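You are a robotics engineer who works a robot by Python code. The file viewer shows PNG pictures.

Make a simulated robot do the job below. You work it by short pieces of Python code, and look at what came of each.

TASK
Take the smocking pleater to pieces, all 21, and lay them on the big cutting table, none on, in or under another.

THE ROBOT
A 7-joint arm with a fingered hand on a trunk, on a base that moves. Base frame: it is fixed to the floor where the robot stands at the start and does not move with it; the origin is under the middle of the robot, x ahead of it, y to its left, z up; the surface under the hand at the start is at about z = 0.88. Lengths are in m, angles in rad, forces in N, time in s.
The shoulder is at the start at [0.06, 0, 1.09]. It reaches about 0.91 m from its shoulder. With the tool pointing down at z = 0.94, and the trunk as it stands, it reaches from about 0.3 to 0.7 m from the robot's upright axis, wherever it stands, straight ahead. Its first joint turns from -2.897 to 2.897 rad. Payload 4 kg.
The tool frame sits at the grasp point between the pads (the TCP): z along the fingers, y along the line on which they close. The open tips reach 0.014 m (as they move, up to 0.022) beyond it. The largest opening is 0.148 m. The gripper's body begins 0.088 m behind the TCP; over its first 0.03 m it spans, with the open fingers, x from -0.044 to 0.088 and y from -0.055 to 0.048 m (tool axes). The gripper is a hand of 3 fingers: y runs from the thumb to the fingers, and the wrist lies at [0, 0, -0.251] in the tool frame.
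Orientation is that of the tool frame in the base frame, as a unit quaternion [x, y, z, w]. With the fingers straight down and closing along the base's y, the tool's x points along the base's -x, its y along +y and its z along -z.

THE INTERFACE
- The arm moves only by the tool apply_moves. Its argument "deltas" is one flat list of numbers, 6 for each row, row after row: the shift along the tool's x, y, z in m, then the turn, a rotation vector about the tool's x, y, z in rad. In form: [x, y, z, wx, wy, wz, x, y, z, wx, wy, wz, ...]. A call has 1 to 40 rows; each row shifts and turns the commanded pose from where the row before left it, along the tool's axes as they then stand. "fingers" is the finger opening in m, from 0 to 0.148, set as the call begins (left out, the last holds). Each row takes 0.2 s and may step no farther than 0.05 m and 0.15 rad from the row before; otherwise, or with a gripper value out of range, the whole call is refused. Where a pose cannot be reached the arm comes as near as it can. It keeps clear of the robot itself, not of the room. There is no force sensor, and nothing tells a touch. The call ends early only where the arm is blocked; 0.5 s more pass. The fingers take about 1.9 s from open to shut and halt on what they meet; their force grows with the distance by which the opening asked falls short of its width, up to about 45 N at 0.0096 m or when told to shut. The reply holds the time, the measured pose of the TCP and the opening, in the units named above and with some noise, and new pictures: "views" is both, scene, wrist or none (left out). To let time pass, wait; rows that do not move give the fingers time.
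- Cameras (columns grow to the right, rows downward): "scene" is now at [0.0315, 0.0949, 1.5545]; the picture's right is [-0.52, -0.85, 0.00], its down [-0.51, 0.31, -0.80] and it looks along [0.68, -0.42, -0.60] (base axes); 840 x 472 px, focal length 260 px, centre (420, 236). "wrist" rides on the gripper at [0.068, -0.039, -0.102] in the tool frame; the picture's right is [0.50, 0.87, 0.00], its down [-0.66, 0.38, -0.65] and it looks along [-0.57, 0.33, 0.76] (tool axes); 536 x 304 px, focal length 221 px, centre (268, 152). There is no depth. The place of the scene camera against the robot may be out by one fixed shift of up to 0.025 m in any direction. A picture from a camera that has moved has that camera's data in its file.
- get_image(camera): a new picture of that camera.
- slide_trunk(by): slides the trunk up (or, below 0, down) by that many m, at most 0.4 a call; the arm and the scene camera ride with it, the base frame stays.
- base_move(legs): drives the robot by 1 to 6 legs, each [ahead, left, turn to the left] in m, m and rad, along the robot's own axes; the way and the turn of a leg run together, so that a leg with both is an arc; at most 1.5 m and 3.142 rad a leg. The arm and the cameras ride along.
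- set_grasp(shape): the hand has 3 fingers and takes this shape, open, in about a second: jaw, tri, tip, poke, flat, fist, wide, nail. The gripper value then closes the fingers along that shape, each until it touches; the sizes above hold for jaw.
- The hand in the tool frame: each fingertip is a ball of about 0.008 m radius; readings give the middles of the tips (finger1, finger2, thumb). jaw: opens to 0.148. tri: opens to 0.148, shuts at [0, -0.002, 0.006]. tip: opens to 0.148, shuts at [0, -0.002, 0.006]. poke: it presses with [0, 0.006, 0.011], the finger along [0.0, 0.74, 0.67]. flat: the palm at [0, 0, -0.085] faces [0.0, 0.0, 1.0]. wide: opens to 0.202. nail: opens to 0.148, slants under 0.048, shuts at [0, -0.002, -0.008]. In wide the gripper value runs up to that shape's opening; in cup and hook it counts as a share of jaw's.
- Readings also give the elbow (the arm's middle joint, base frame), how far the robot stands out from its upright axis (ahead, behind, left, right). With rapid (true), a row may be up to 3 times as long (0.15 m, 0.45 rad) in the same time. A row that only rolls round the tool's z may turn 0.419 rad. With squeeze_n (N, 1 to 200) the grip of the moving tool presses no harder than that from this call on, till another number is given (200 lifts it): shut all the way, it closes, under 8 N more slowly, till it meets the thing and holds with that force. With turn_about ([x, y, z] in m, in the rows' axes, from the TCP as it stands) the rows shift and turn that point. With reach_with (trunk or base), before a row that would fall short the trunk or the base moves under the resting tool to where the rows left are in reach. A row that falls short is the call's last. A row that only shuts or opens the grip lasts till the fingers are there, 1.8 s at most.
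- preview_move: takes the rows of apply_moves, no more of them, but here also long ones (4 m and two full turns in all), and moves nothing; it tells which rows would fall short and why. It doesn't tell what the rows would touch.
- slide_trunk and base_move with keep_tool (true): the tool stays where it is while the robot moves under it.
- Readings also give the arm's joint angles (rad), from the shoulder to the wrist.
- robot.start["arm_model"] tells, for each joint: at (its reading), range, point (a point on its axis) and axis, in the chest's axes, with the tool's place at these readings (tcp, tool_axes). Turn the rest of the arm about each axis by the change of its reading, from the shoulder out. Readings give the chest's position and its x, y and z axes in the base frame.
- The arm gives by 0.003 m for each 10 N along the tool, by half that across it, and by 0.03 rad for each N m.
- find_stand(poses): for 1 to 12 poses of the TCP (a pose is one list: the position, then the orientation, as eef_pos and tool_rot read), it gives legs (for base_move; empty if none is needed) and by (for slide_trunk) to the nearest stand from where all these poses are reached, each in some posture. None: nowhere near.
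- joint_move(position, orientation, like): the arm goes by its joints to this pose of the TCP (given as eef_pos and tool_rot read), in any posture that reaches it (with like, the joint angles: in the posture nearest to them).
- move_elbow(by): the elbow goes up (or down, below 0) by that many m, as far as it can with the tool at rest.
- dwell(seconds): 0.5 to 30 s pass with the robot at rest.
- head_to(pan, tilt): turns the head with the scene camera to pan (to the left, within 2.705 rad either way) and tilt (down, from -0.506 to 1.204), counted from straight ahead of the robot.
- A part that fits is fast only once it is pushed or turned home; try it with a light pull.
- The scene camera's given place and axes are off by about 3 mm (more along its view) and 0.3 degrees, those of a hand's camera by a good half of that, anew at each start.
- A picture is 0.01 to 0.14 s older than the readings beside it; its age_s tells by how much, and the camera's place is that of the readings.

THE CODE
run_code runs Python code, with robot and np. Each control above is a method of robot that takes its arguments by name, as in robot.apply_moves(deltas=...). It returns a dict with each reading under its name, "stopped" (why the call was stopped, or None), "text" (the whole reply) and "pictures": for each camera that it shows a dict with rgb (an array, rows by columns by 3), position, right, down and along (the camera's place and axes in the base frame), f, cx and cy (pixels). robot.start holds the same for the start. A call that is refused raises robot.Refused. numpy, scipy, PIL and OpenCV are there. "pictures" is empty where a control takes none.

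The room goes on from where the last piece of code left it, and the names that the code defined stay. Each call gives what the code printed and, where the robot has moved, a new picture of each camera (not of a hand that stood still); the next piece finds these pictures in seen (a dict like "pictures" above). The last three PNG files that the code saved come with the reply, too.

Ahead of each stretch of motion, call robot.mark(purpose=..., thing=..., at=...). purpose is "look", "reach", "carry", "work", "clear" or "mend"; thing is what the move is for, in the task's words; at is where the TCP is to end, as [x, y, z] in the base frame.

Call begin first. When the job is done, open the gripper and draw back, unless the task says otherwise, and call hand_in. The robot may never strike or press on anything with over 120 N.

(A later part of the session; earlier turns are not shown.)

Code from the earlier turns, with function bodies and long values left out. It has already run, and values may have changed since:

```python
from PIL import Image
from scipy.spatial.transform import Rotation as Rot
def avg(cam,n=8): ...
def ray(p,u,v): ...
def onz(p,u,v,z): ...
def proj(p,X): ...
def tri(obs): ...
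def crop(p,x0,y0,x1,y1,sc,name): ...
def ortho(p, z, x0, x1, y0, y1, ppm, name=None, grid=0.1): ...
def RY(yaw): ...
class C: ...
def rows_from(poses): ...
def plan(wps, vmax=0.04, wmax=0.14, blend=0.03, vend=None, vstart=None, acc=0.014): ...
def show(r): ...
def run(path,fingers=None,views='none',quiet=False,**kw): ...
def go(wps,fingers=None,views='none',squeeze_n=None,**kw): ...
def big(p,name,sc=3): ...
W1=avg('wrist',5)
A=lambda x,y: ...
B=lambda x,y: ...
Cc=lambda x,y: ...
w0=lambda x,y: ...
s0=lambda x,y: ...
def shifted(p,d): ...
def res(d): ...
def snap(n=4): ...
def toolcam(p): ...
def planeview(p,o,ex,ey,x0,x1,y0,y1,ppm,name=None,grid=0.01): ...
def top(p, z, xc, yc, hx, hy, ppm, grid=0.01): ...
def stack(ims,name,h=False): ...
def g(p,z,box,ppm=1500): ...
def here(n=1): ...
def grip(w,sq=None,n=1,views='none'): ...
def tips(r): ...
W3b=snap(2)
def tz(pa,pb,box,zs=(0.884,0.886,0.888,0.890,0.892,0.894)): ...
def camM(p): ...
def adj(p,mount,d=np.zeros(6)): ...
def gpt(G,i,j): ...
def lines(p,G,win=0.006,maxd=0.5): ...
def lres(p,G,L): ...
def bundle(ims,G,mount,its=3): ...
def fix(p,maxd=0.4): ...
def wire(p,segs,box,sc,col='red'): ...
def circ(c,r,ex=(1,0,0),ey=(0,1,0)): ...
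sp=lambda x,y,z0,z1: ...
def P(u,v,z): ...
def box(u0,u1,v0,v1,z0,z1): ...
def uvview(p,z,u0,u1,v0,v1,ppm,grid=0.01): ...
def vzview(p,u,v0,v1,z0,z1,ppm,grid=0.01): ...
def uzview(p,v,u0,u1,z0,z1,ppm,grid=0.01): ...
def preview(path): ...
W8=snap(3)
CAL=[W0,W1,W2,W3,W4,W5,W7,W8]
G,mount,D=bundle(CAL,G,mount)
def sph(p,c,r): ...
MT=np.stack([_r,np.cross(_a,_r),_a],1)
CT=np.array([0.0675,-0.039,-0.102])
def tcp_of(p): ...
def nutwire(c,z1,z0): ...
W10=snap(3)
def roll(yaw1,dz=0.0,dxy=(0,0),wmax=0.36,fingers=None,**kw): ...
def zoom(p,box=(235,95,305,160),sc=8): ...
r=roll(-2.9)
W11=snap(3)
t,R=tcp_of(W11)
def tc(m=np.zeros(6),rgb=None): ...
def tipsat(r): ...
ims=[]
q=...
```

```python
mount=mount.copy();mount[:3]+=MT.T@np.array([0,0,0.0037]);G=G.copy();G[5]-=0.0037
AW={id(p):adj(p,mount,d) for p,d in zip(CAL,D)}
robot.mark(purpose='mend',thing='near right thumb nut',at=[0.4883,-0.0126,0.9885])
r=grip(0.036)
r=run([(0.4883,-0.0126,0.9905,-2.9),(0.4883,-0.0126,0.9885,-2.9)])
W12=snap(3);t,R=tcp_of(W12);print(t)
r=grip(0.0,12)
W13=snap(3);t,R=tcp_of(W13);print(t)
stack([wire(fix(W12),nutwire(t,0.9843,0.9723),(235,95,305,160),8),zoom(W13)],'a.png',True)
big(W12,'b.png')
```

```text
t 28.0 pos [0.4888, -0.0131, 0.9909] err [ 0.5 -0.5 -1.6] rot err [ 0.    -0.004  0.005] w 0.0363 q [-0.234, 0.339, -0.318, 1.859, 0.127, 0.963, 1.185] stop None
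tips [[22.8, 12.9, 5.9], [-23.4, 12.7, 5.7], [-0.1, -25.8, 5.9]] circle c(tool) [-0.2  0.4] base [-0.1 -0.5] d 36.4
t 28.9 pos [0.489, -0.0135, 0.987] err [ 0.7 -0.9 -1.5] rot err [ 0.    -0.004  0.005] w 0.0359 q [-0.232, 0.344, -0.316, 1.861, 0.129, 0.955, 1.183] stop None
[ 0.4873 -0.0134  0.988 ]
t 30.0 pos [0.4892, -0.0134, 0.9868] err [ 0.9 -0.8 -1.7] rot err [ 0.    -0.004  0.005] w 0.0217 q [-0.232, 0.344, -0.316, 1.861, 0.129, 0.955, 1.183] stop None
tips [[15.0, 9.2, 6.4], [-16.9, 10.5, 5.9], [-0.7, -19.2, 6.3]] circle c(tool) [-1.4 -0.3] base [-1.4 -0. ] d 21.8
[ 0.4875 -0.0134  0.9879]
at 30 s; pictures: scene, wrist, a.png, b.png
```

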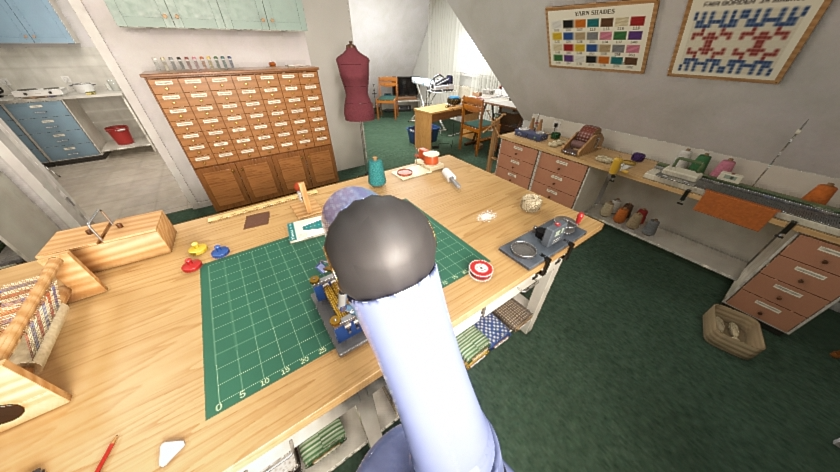

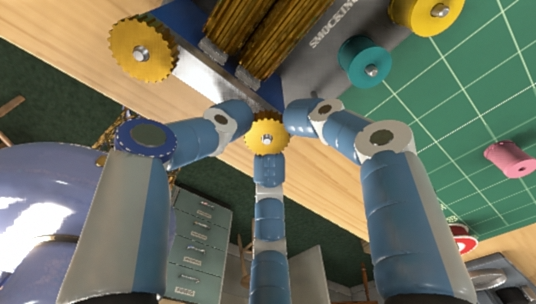

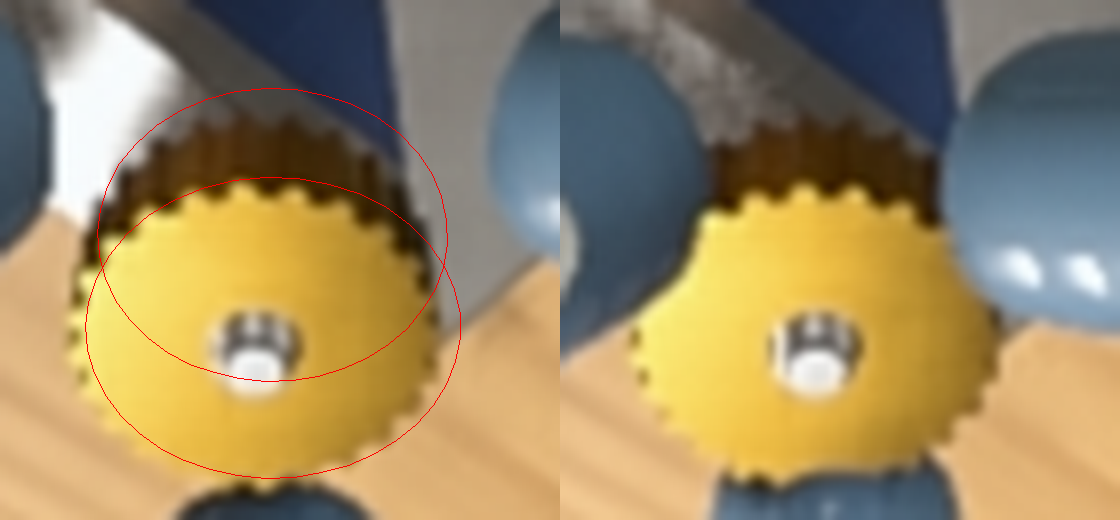

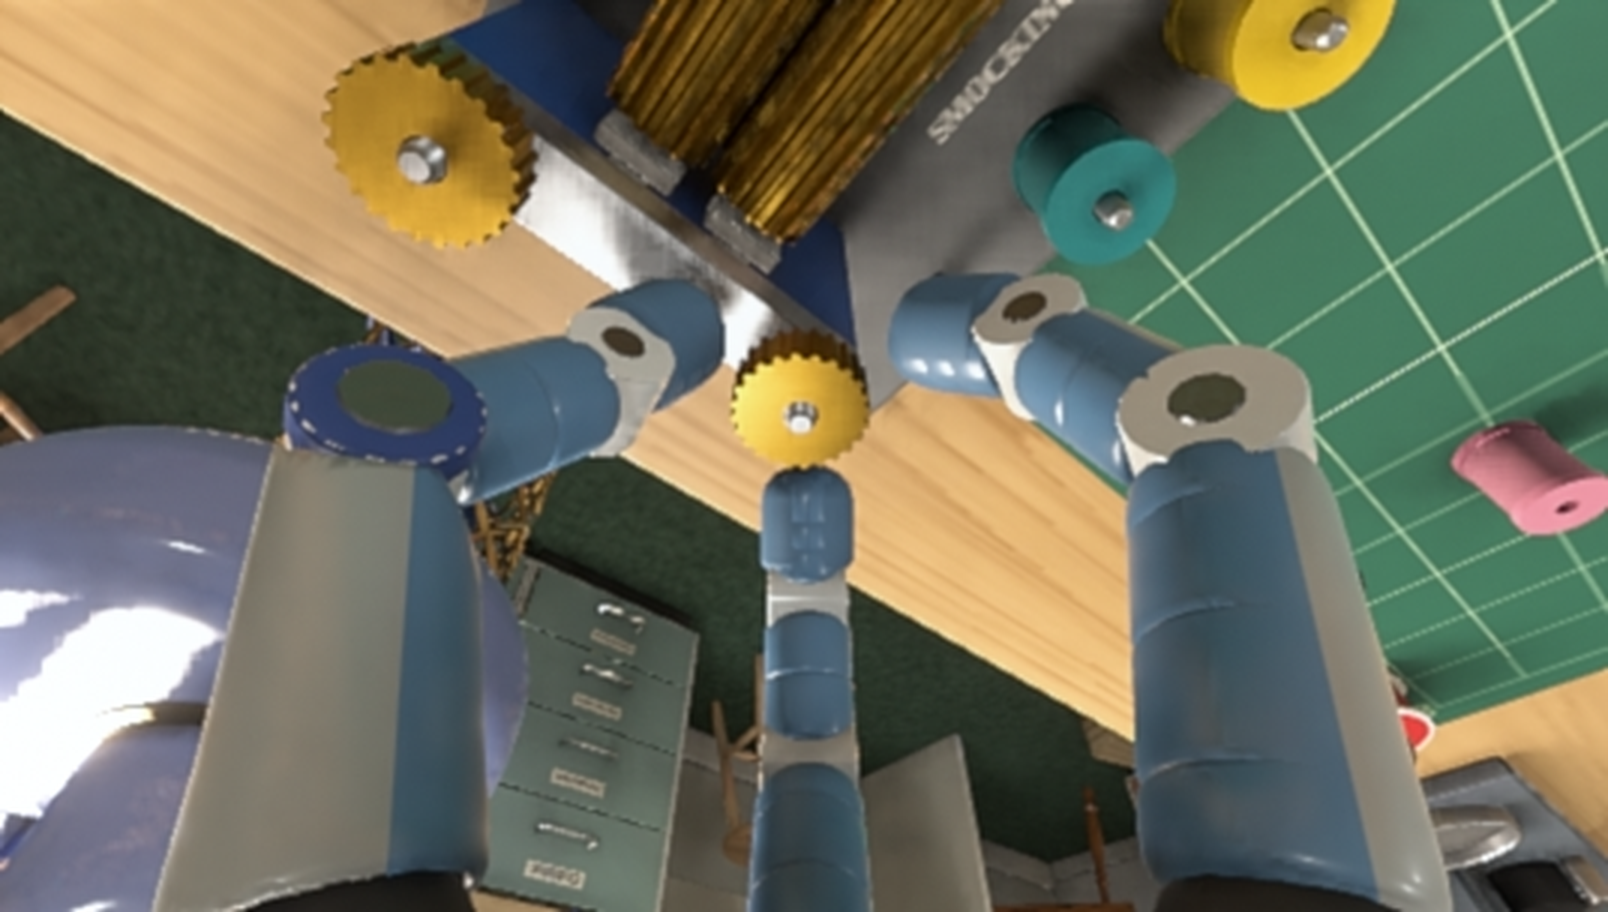

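```python
def roll(yaw1,dz=0.0,dxy=(0,0),wmax=0.36,fingers=None,**kw):
    T=yaw1-C.yaw;n=1
    while True:
        v=np.array([min(wmax,0.14*(i+1),0.14*(n-i)) for i in range(n)])
        if v.sum()>=abs(T):break
        n+=1
    s=np.cumsum(v)/v.sum();p0=np.r_[C.p,C.yaw]
    path=[p0+np.array([dxy[0],dxy[1],dz*t,T*t]) for t in s]
    try: return run(path,fingers,**kw)
    except robot.Refused as e:
        print('refused',e)
        path=[p0+np.array([dxy[0],dxy[1],dz*(0.5 if i<n-1 else 1),T*t]) for i,t in enumerate(s)]
        return run(path,fingers,**kw)
robot.mark(purpose='work',thing='near right thumb nut',at=[0.487,-0.0128,0.989])
r=roll(-0.55,dz=0.0005,dxy=(-0.0013,-0.0002));tips(r)
W14=snap(3);t,R=tcp_of(W14);print(t)
stack([zoom(W13),zoom(W14)],'a.png',True);big(W14,'b.png')
```

```text
t 32.4 pos [0.486, -0.0128, 0.9868] err [-1.   0.  -2.2] rot err [0.004 0.001 0.007] w 0.021 q [0.12, 0.33, 0.106, 1.866, -0.037, 0.951, -1.023] stop None
tips [[16.2, 8.5, 6.0], [-15.9, 10.4, 5.9], [-0.2, -17.8, 5.2]] circle c(tool) [-0.4  0.6] base [0.6 0.3] d 20.7
[ 0.4857 -0.0127  0.9879]
at 32 s; pictures: scene, wrist, a.png, b.png
```

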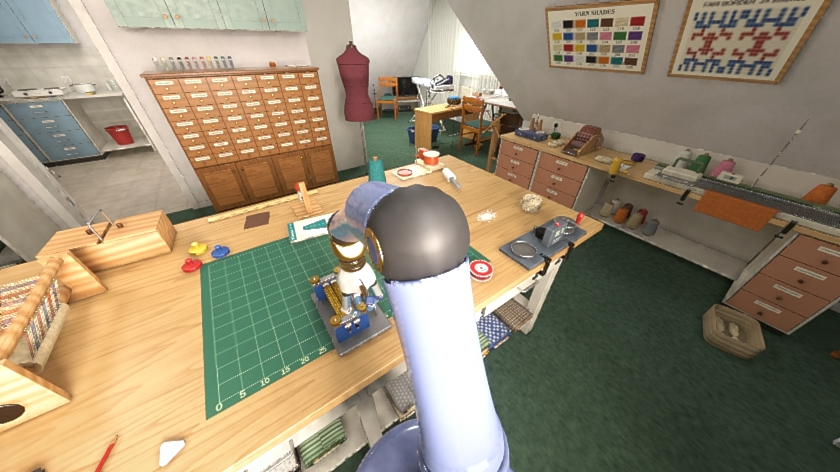

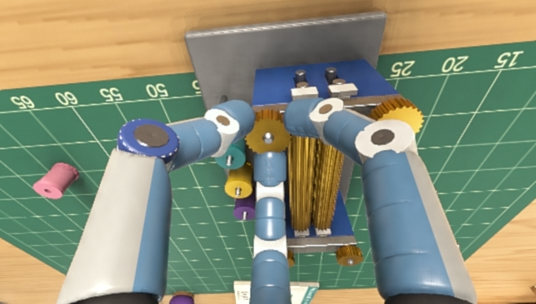

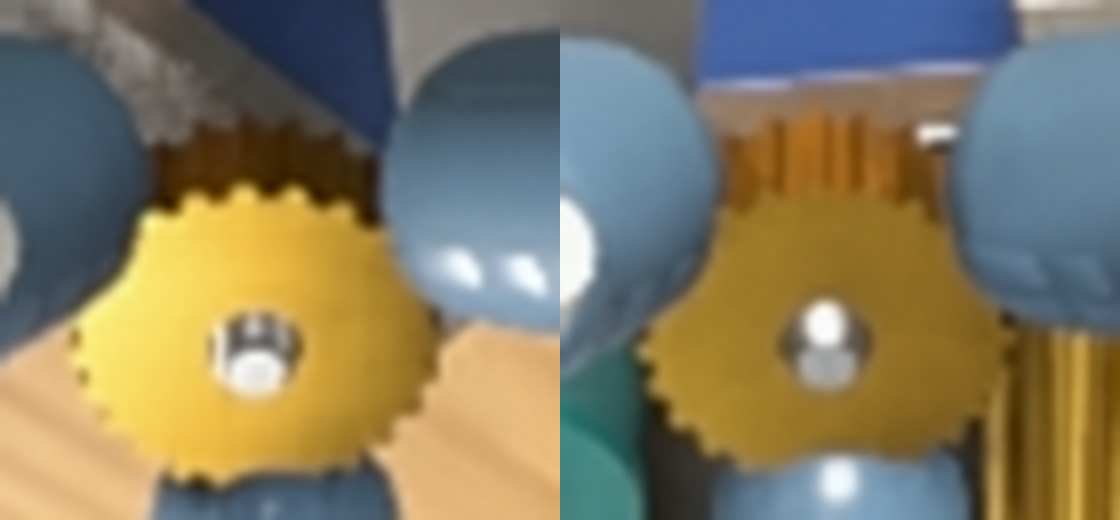

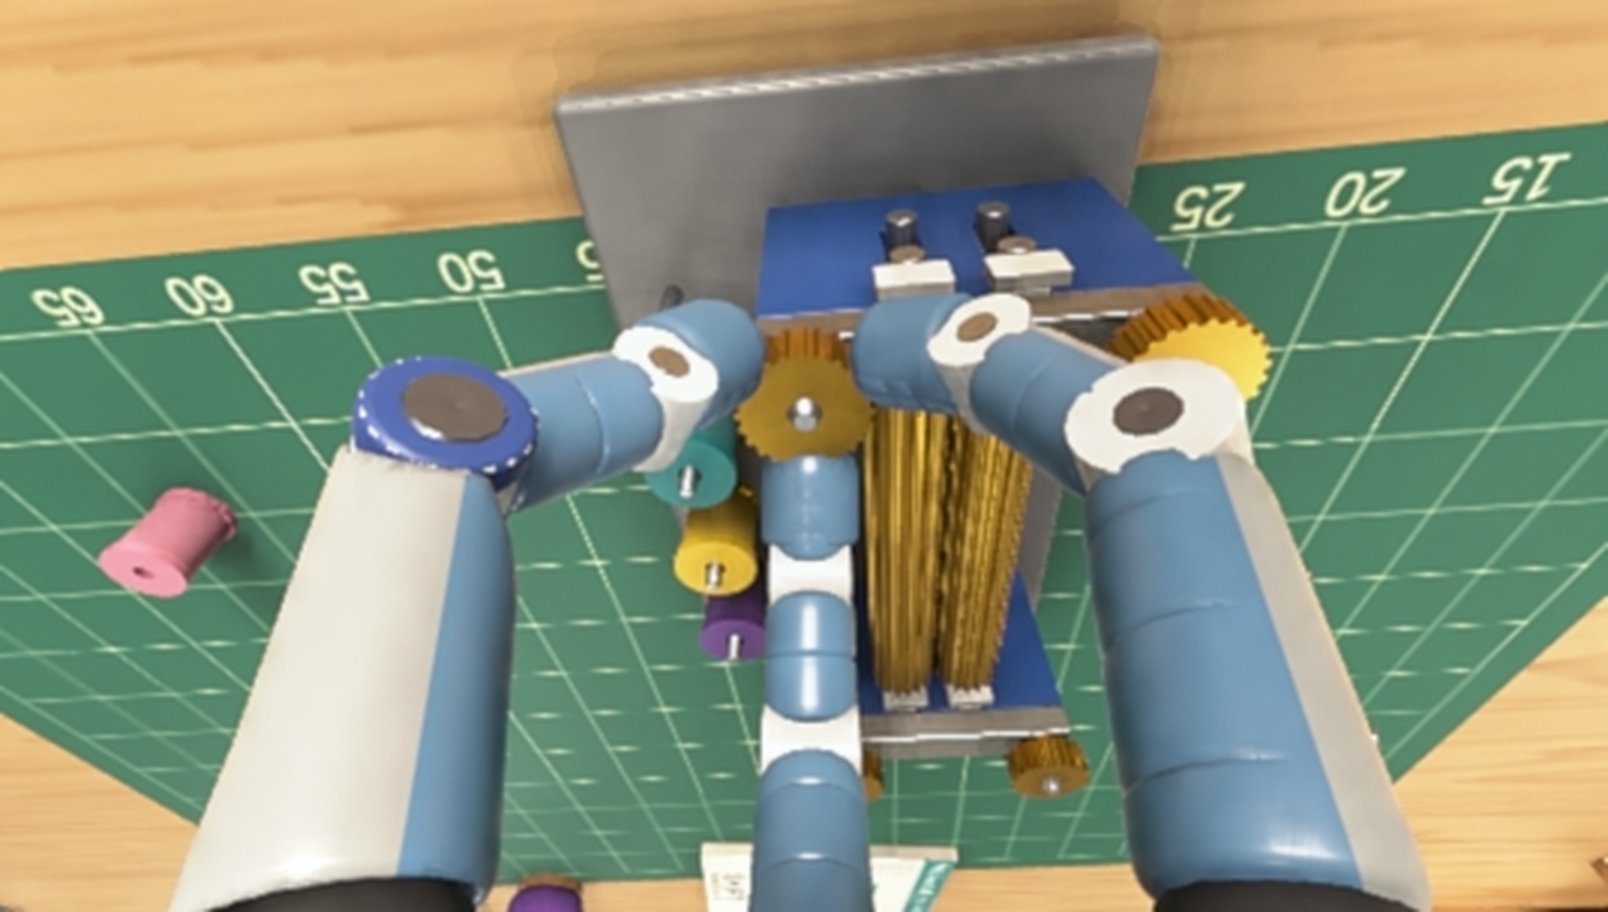

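```python
def polar(p,zt=0.0035):
    q=tc(mount,p['rgb']);return planeview(q,[0,0,zt],[0.5,0.866,0],[0.866,-0.5,0],-0.02,0.02,-0.02,0.02,12000,None,0)
stack([polar(p) for p in(W10,W11,W13,W14)],'a.png',True)
crop(W14,245,50,400,125,10,'b.png')
vzview(W14,-0.0915,-0.055,0.06,0.89,0.99,9000).save('c.png')
```

```text
at 32 s; pictures: a.png, b.png, c.png
```

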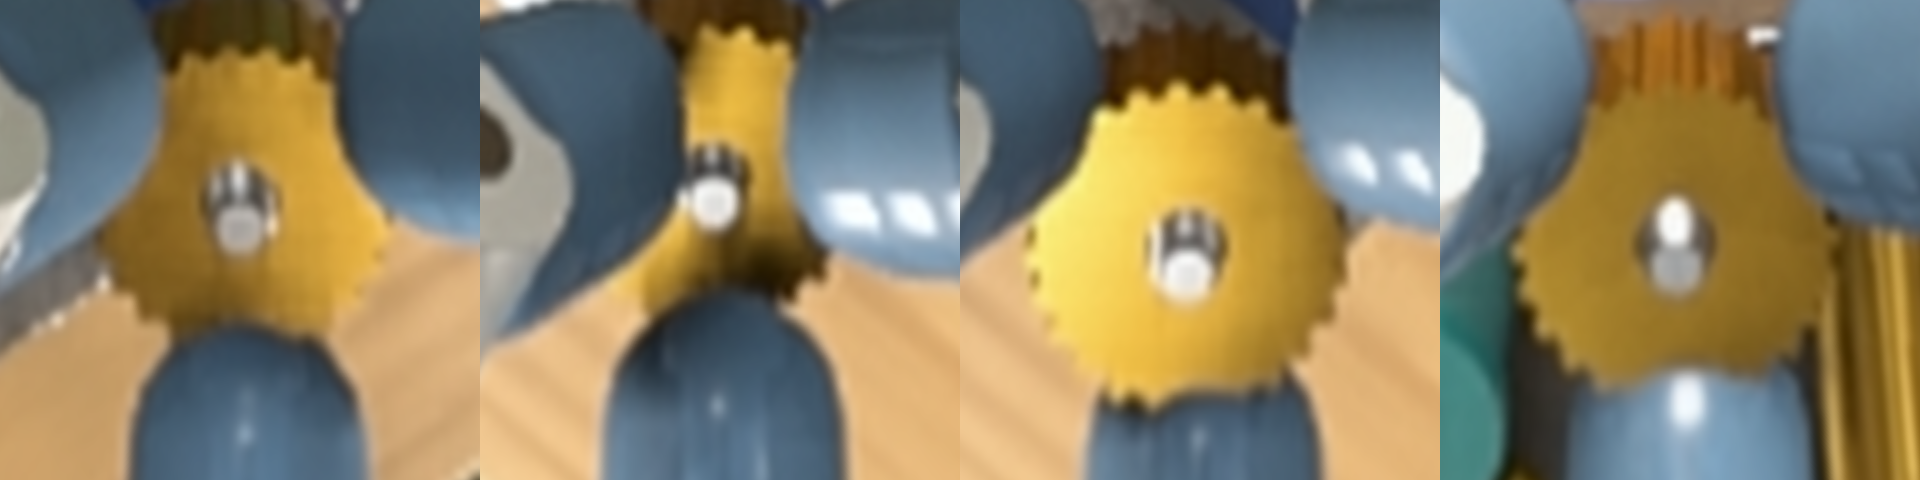

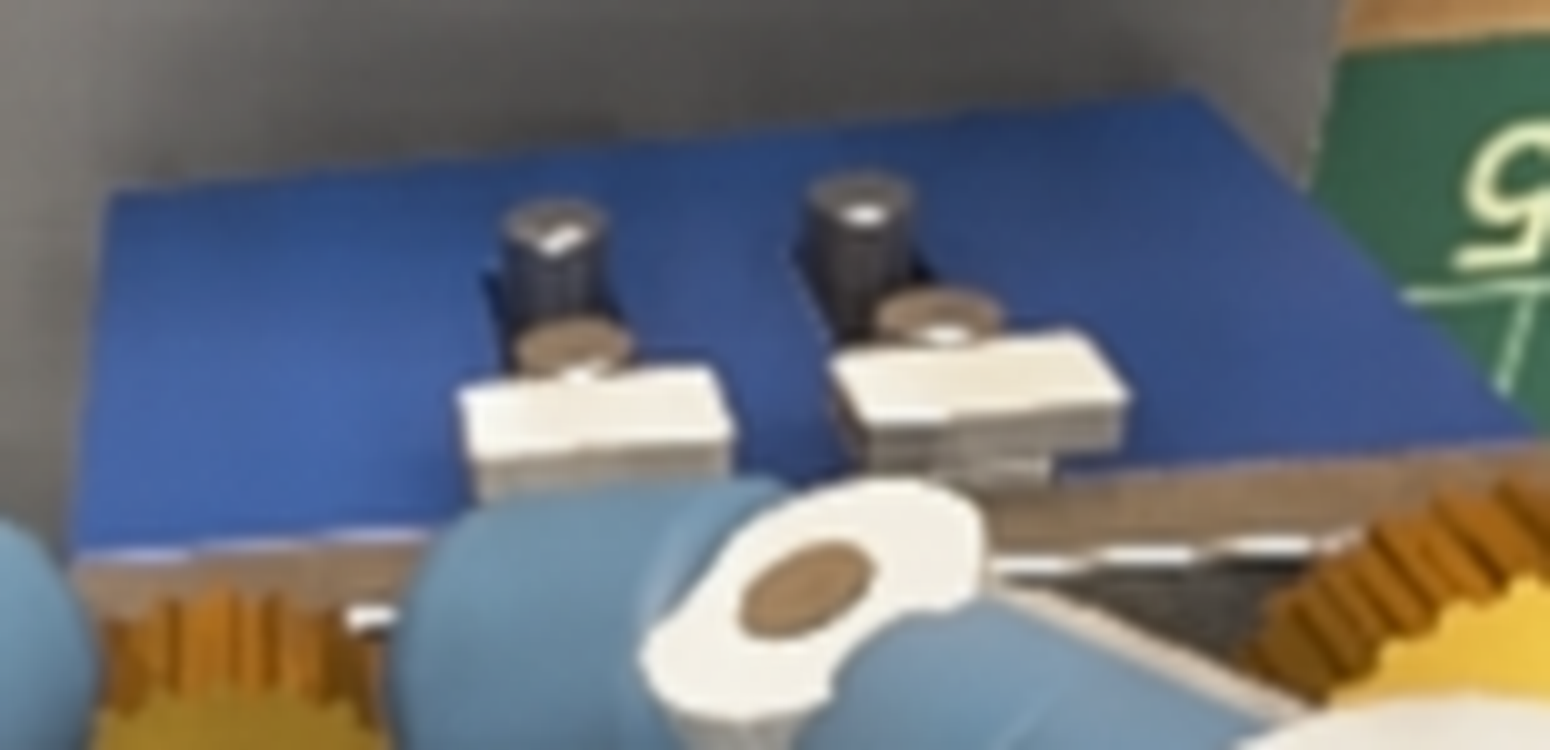

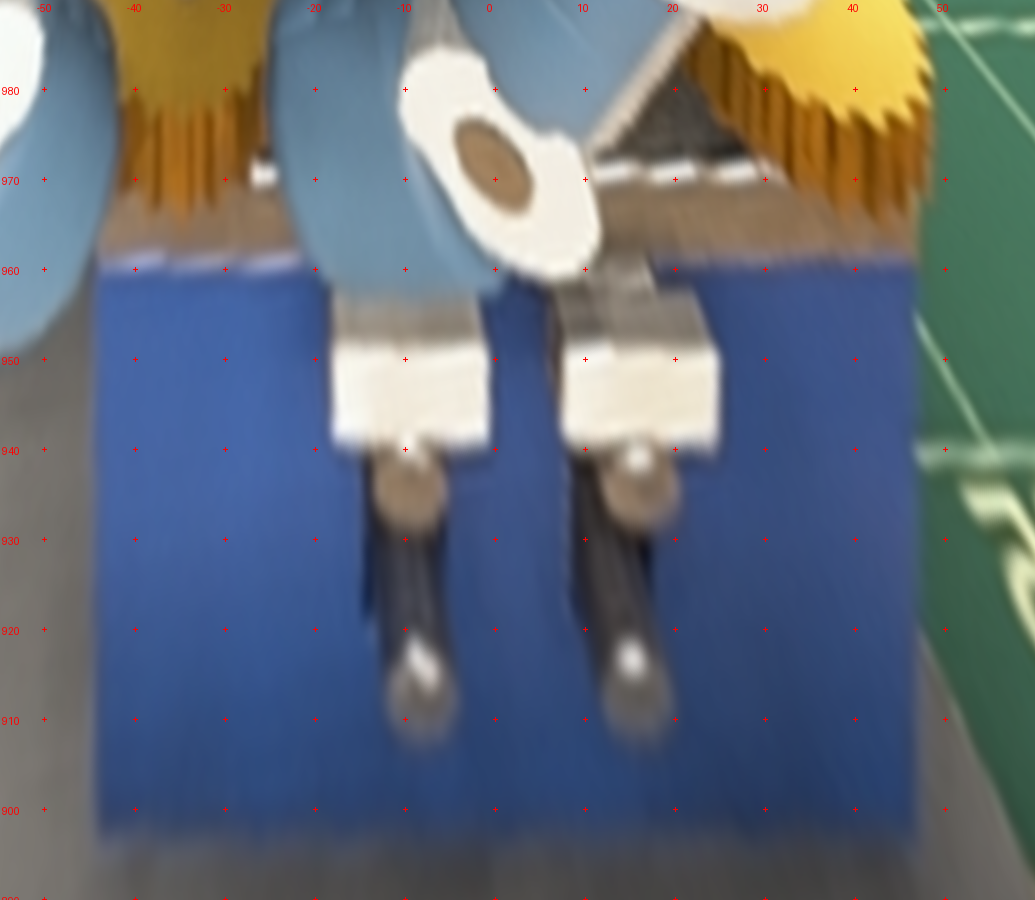

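```python
r=roll(1.413,dz=0.0005,dxy=(0.0003,0.0));tips(r)
W15=snap(3);t,R=tcp_of(W15);print(t)
stack([polar(p) for p in(W13,W14,W15)],'a.png',True);big(W15,'b.png')
```

```text
t 34.3 pos [0.4863, -0.0142, 0.987] err [-1.  -1.4 -2.5] rot err [ 0.003 -0.003  0.005] w 0.0214 q [0.419, 0.354, 0.468, 1.869, -0.192, 0.958, -2.855] stop None
tips [[15.5, 9.3, 4.4], [-15.7, 9.0, 5.5], [-0.2, -17.8, 5.2]] circle c(tool) [-0.   0.2] base [-0.2  0. ] d 20.0
[ 0.4854 -0.0142  0.9882]
at 34 s; pictures: scene, wrist, a.png, b.png
```

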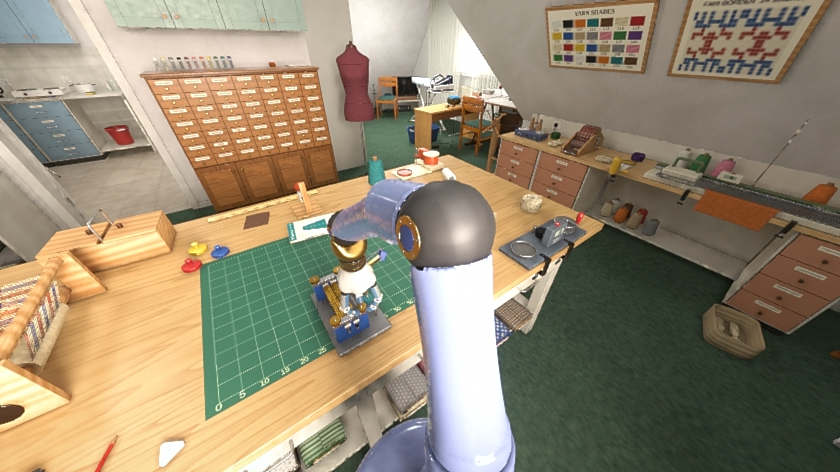

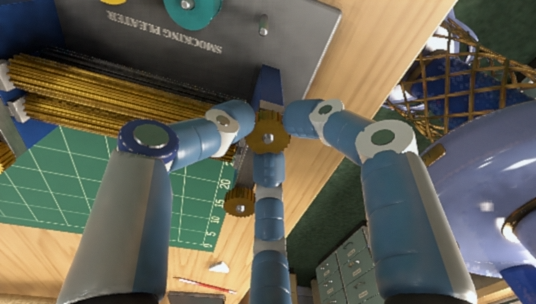

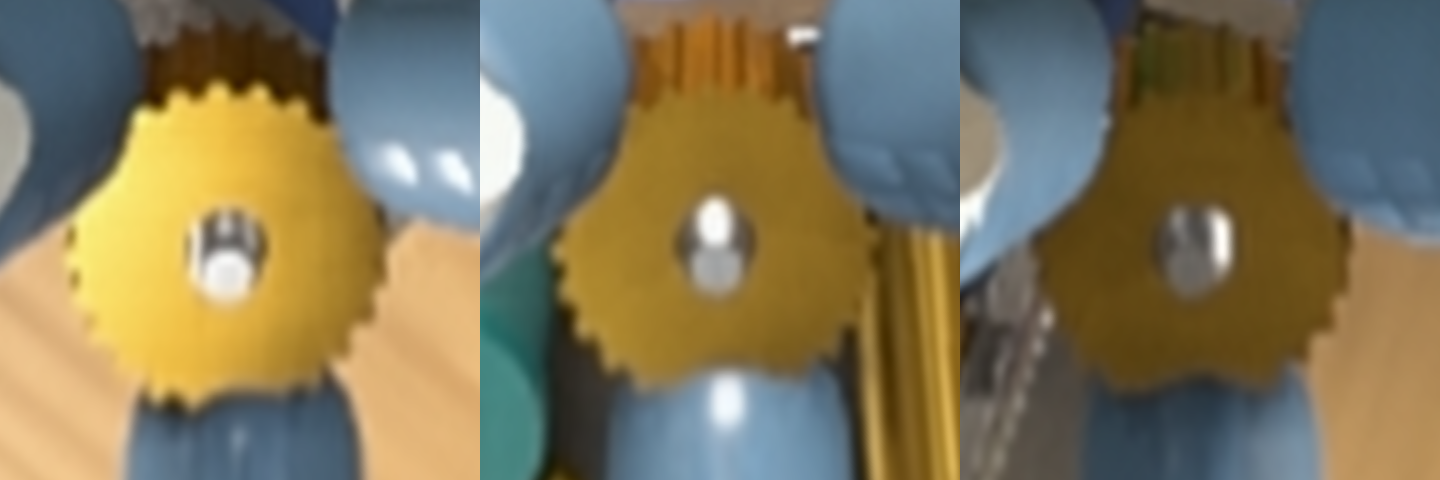

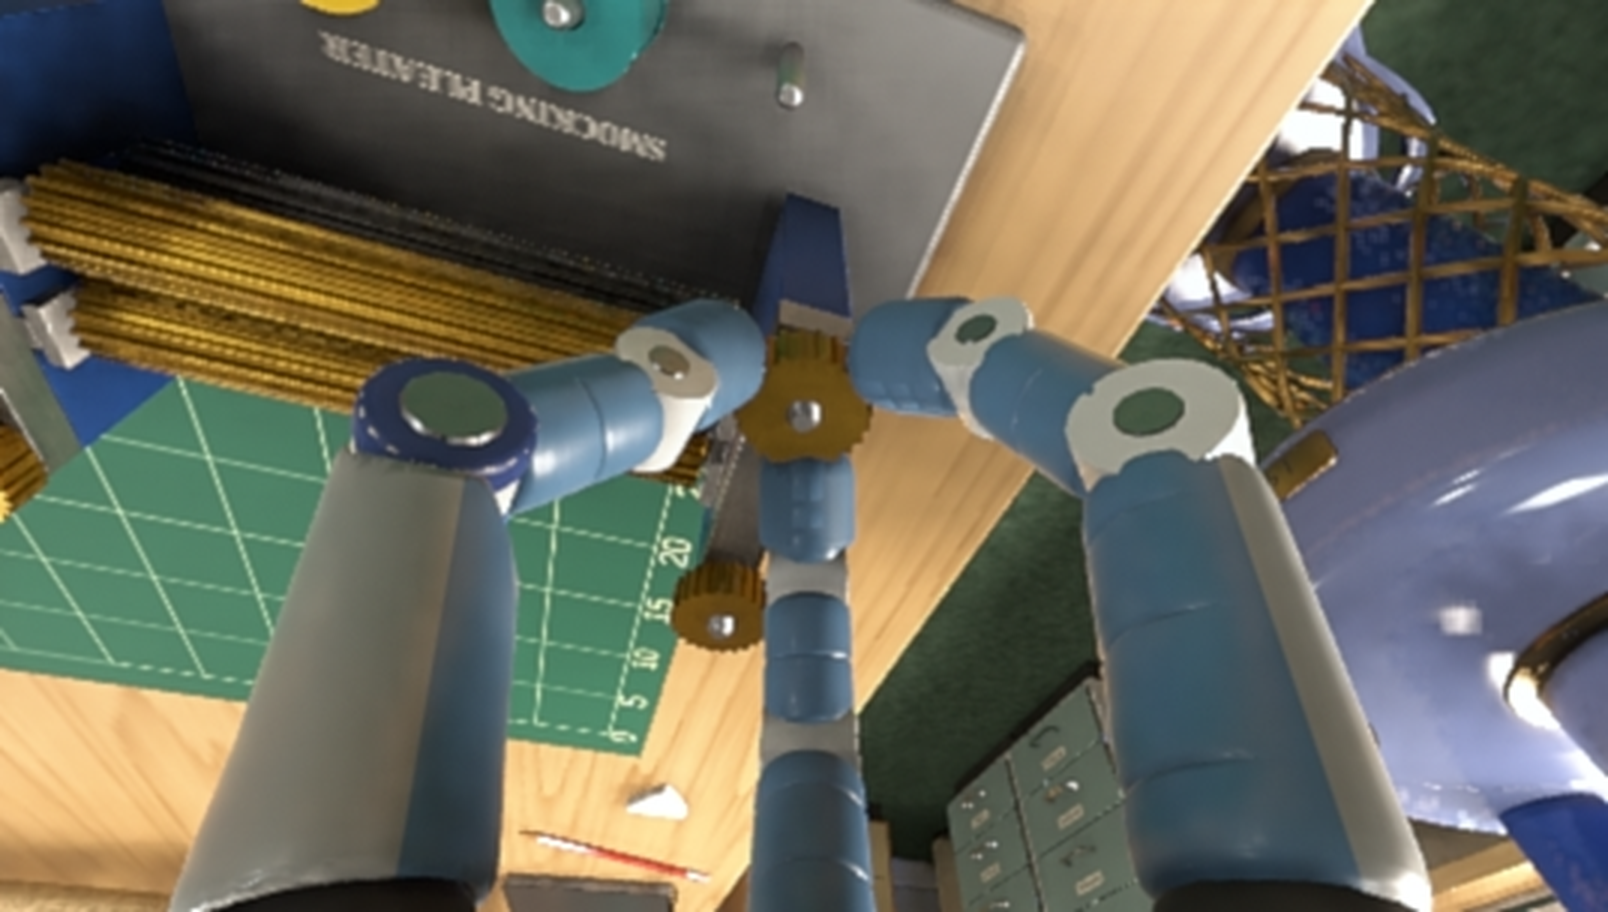

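```python
def polar2(p,zt=0.003,h=0.016):
    q=tc(mount,p['rgb']);im=planeview(q,[0,0,zt],[0.5,0.866,0],[0.866,-0.5,0],-h,h,-h,h,20000,None,0.002)
    a=np.array(im).astype(float);a=a*min(2.5,170/np.percentile(a[200:440,200:440,0],50));return Image.fromarray(a.clip(0,255).astype(np.uint8))
stack([polar2(p) for p in(W13,W14,W15)],'a.png',True)
stack([uzview(p,-0.0445,-0.105,-0.06,0.955,0.995,12000,0.005) for p in(W3b,W15)],'b.png',True)
```

```text
at 34 s; pictures: a.png, b.png
```

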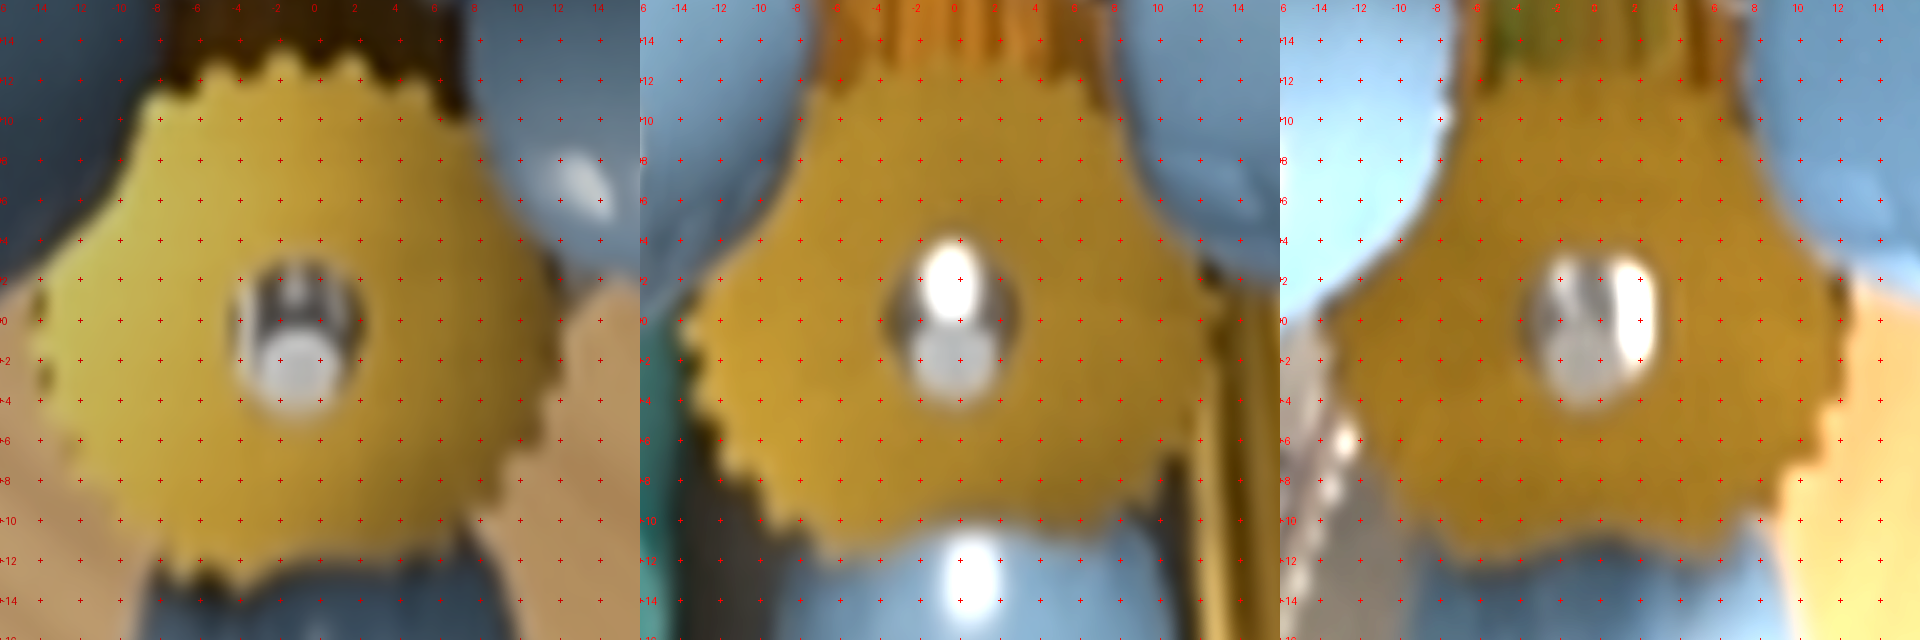

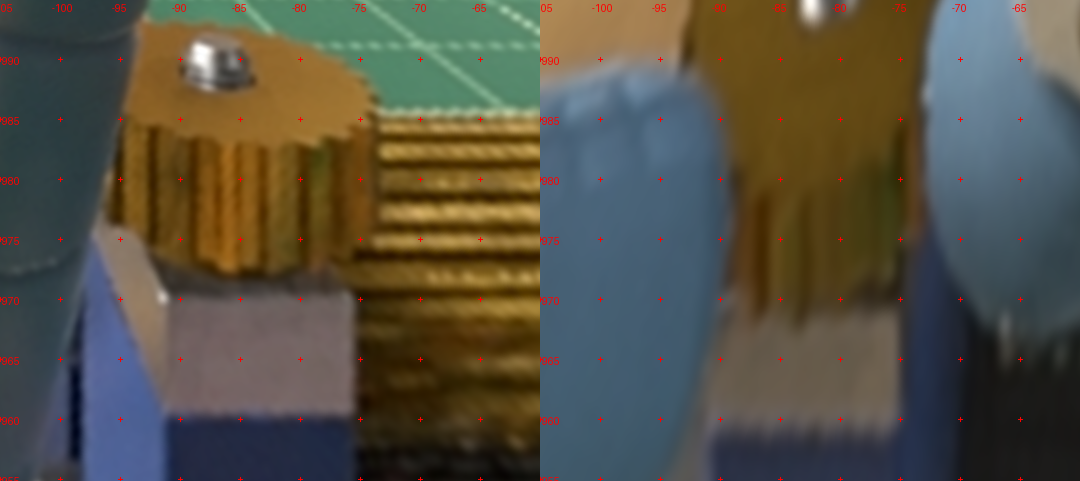

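```python
p0=C.p.copy()
r=run([(*(p0+[0,0,0.0015]),C.yaw),(*(p0+[0,0,0.003]),C.yaw)]);tips(r)
W16=snap(3);t,R=tcp_of(W16);print(t)
stack([polar2(p) for p in(W15,W16)],'a.png',True)
```

```text
t 34.8 pos [0.4867, -0.0152, 0.9877] err [-0.6 -2.4 -4.8] rot err [ 0.001 -0.002  0.005] w 0.0214 q [0.419, 0.354, 0.468, 1.868, -0.19, 0.963, -2.855] stop None
tips [[15.0, 8.2, 5.9], [-15.7, 9.0, 5.5], [-0.2, -17.8, 5.2]] circle c(tool) [-0.6 -0.1] base [0.2 0.5] d 19.3
[ 0.4854 -0.0139  0.9885]
at 35 s; pictures: scene, wrist, a.png
```

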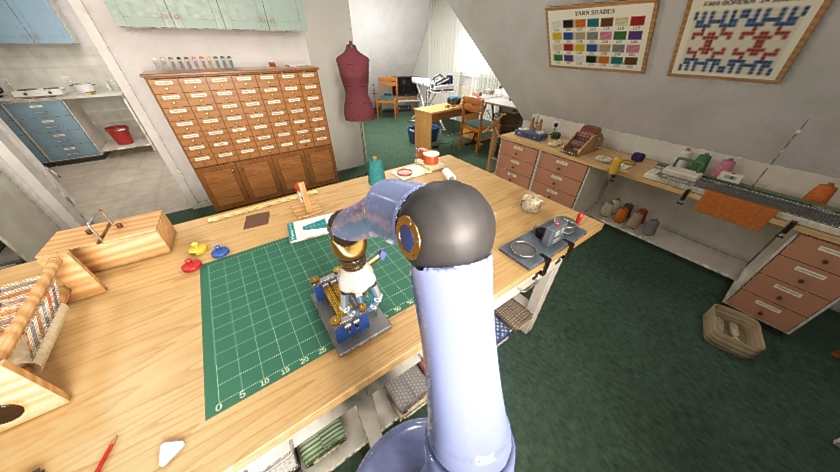

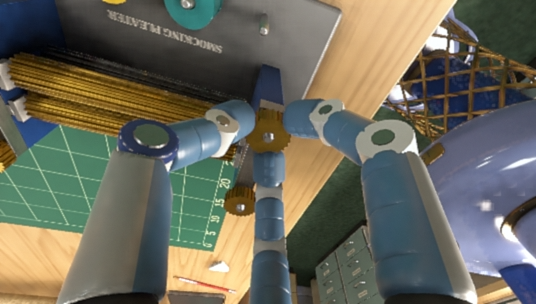

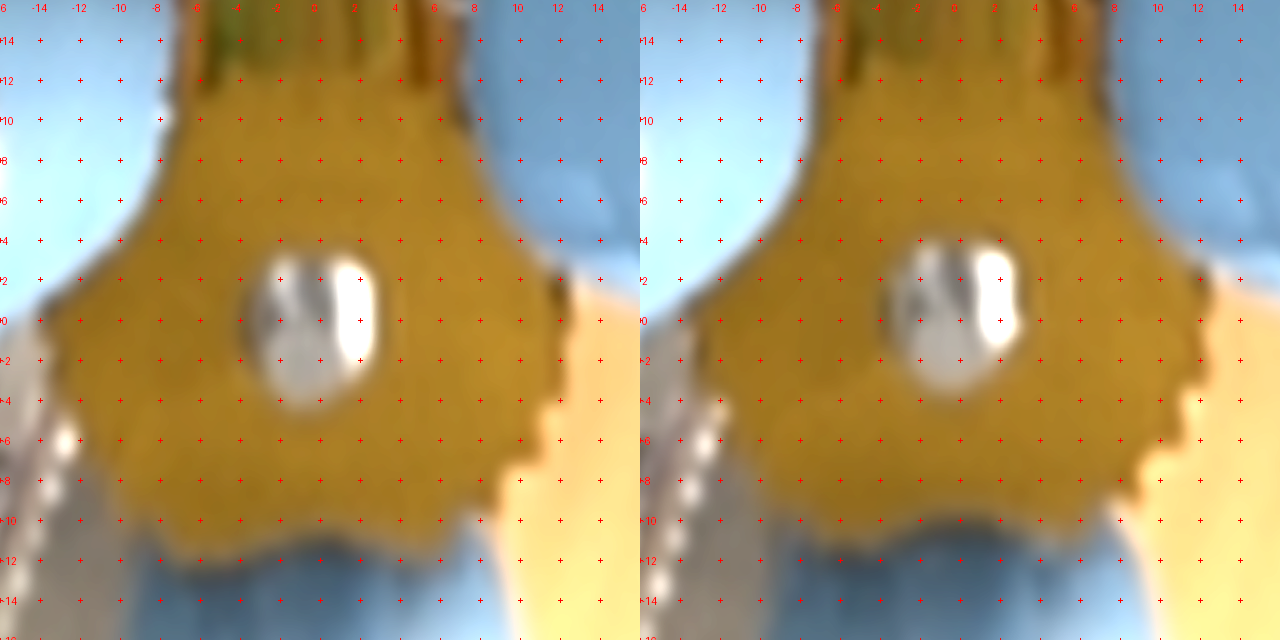

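```python
r=robot.dwell(seconds=0.5);C.last=r;show(r);tips(r)
W17=snap(3);t,R=tcp_of(W17);print(t)
stack([polar2(p) for p in(W15,W16,W17)],'a.png',True)
```

```text
t 35.3 pos [0.4867, -0.0152, 0.9876] err [-0.6 -2.4 -4.9] rot err [ 0.001 -0.002  0.005] w 0.0214 q [0.419, 0.354, 0.468, 1.868, -0.19, 0.963, -2.855] stop None
tips [[15.0, 8.2, 5.9], [-15.7, 9.0, 5.5], [-0.2, -17.8, 5.2]] circle c(tool) [-0.6 -0.1] base [0.2 0.5] d 19.3
[ 0.4853 -0.0139  0.9885]
at 35 s; pictures: scene, wrist, a.png
```

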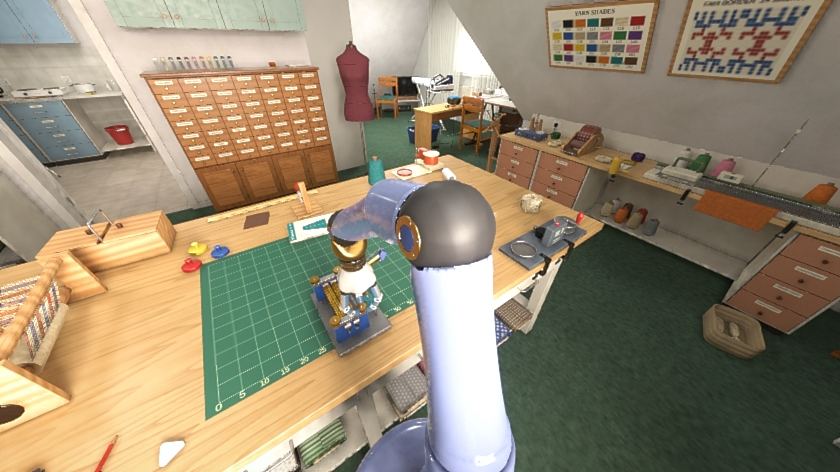

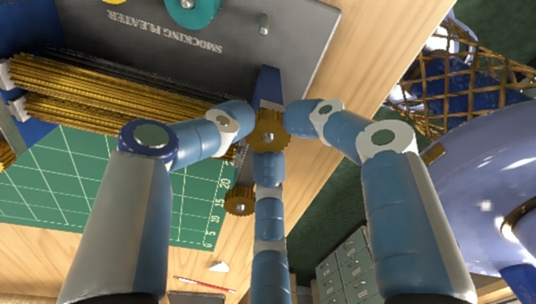

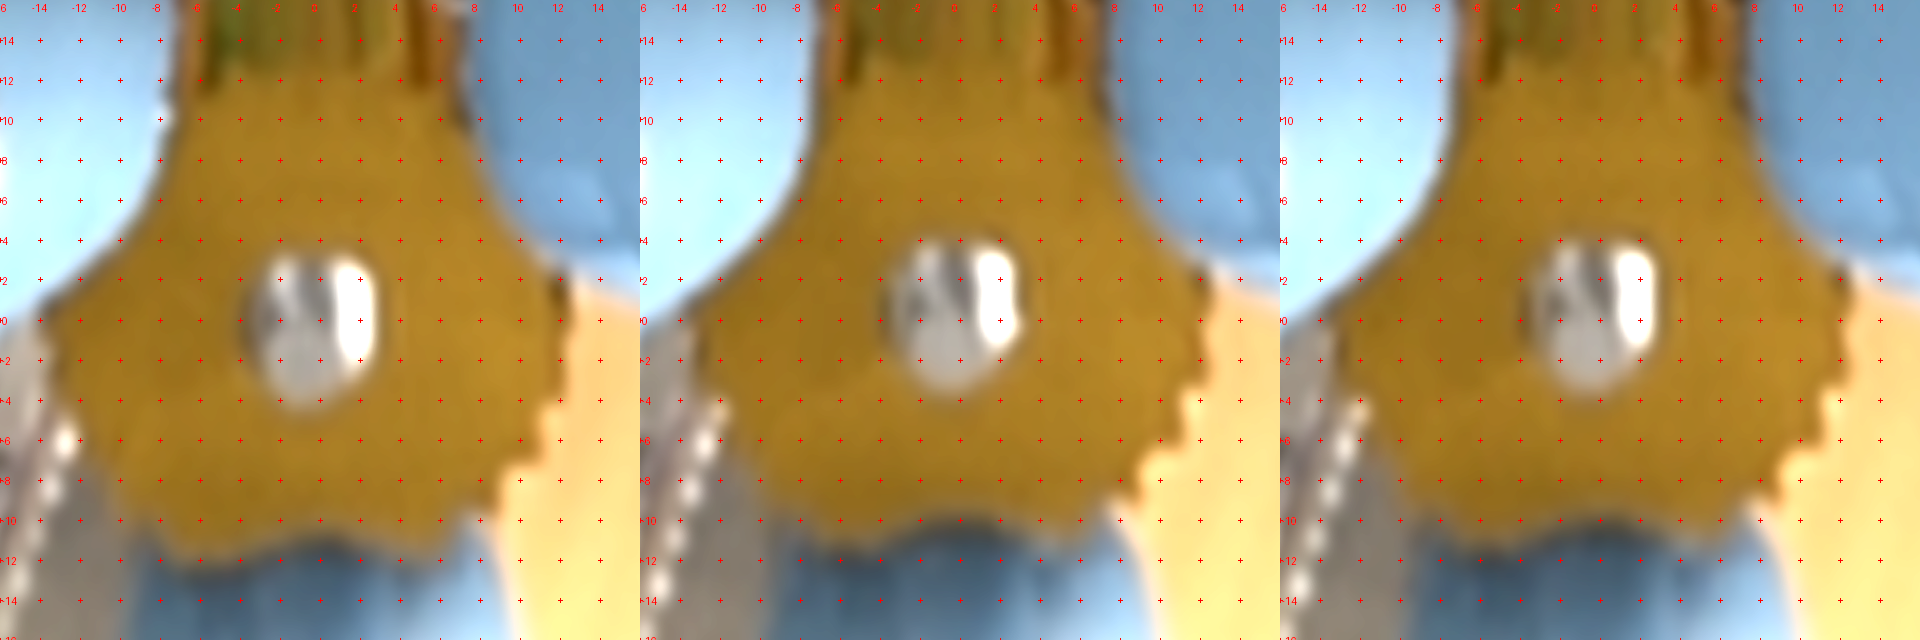

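```python
def rollpath(p0,p1,wmax=0.38):
    p0=np.array(p0,float);p1=np.array(p1,float);T=p1[3]-p0[3];n=1
    while True:
        v=np.array([min(wmax,0.14*(i+1),0.14*(n-i)) for i in range(n)])
        if v.sum()>=abs(T):break
        n+=1
    return [p0+t*(p1-p0) for t in np.cumsum(v)/v.sum()]
zc=0.9885
a=np.r_[0.4873,-0.0128,zc,C.yaw];b=np.r_[0.4878,-0.0128,zc,-4.25]
r=run([a,a]+rollpath(a,b),fingers=0.036);tips(r)
W18=snap(3);t,R=tcp_of(W18);print(t)
r=grip(0.0,12)
W19=snap(3)
r=run(rollpath(b,np.r_[0.4870,-0.0128,zc+0.0005,1.42]));tips(r)
W20=snap(3);t,R=tcp_of(W20);print(t)
stack([polar2(p) for p in(W18,W19,W20)],'a.png',True)
stack([uzview(p,-0.0445,-0.105,-0.06,0.955,0.995,12000,0.005) for p in(W15,W20)],'b.png',True)
```

```text
t 39.4 pos [0.4854, -0.0132, 0.9882] err [-2.4 -0.4 -0.3] rot err [ 0.001 -0.003 -0.004] w 0.0369 q [-0.459, 0.379, -0.597, 1.869, 0.258, 0.967, 2.429] stop None
tips [[22.1, 12.9, 5.7], [-22.2, 12.9, 5.7], [0.0, -25.8, 5.5]] circle c(tool) [-0.  -0.1] base [0.1 0.1] d 35.4
[ 0.4854 -0.013   0.9884]
t 40.9 pos [0.4854, -0.0133, 0.9877] err [-2.4 -0.5 -0.8] rot err [ 0.002 -0.004  0.003] w 0.0236 q [-0.459, 0.379, -0.595, 1.869, 0.257, 0.967, 2.426] stop None
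tips [[15.4, 10.1, 5.2], [-16.2, 10.4, 5.5], [0.8, -18.1, 4.3]] circle c(tool) [-0.5  0.4] base [-0.6  0.2] d 21.2
t 44.7 pos [0.4852, -0.0134, 0.9882] err [-1.8 -0.6 -0.8] rot err [-0.001  0.002  0.006] w 0.0241 q [0.407, 0.36, 0.457, 1.864, -0.192, 0.963, -2.861] stop None
tips [[16.4, 9.2, 5.5], [-15.5, 9.8, 4.0], [0.8, -18.1, 4.3]] circle c(tool) [0.3 0.3] base [-0.3 -0.2] d 20.8
[ 0.4862 -0.0129  0.9875]
at 45 s; pictures: scene, wrist, a.png, b.png
```

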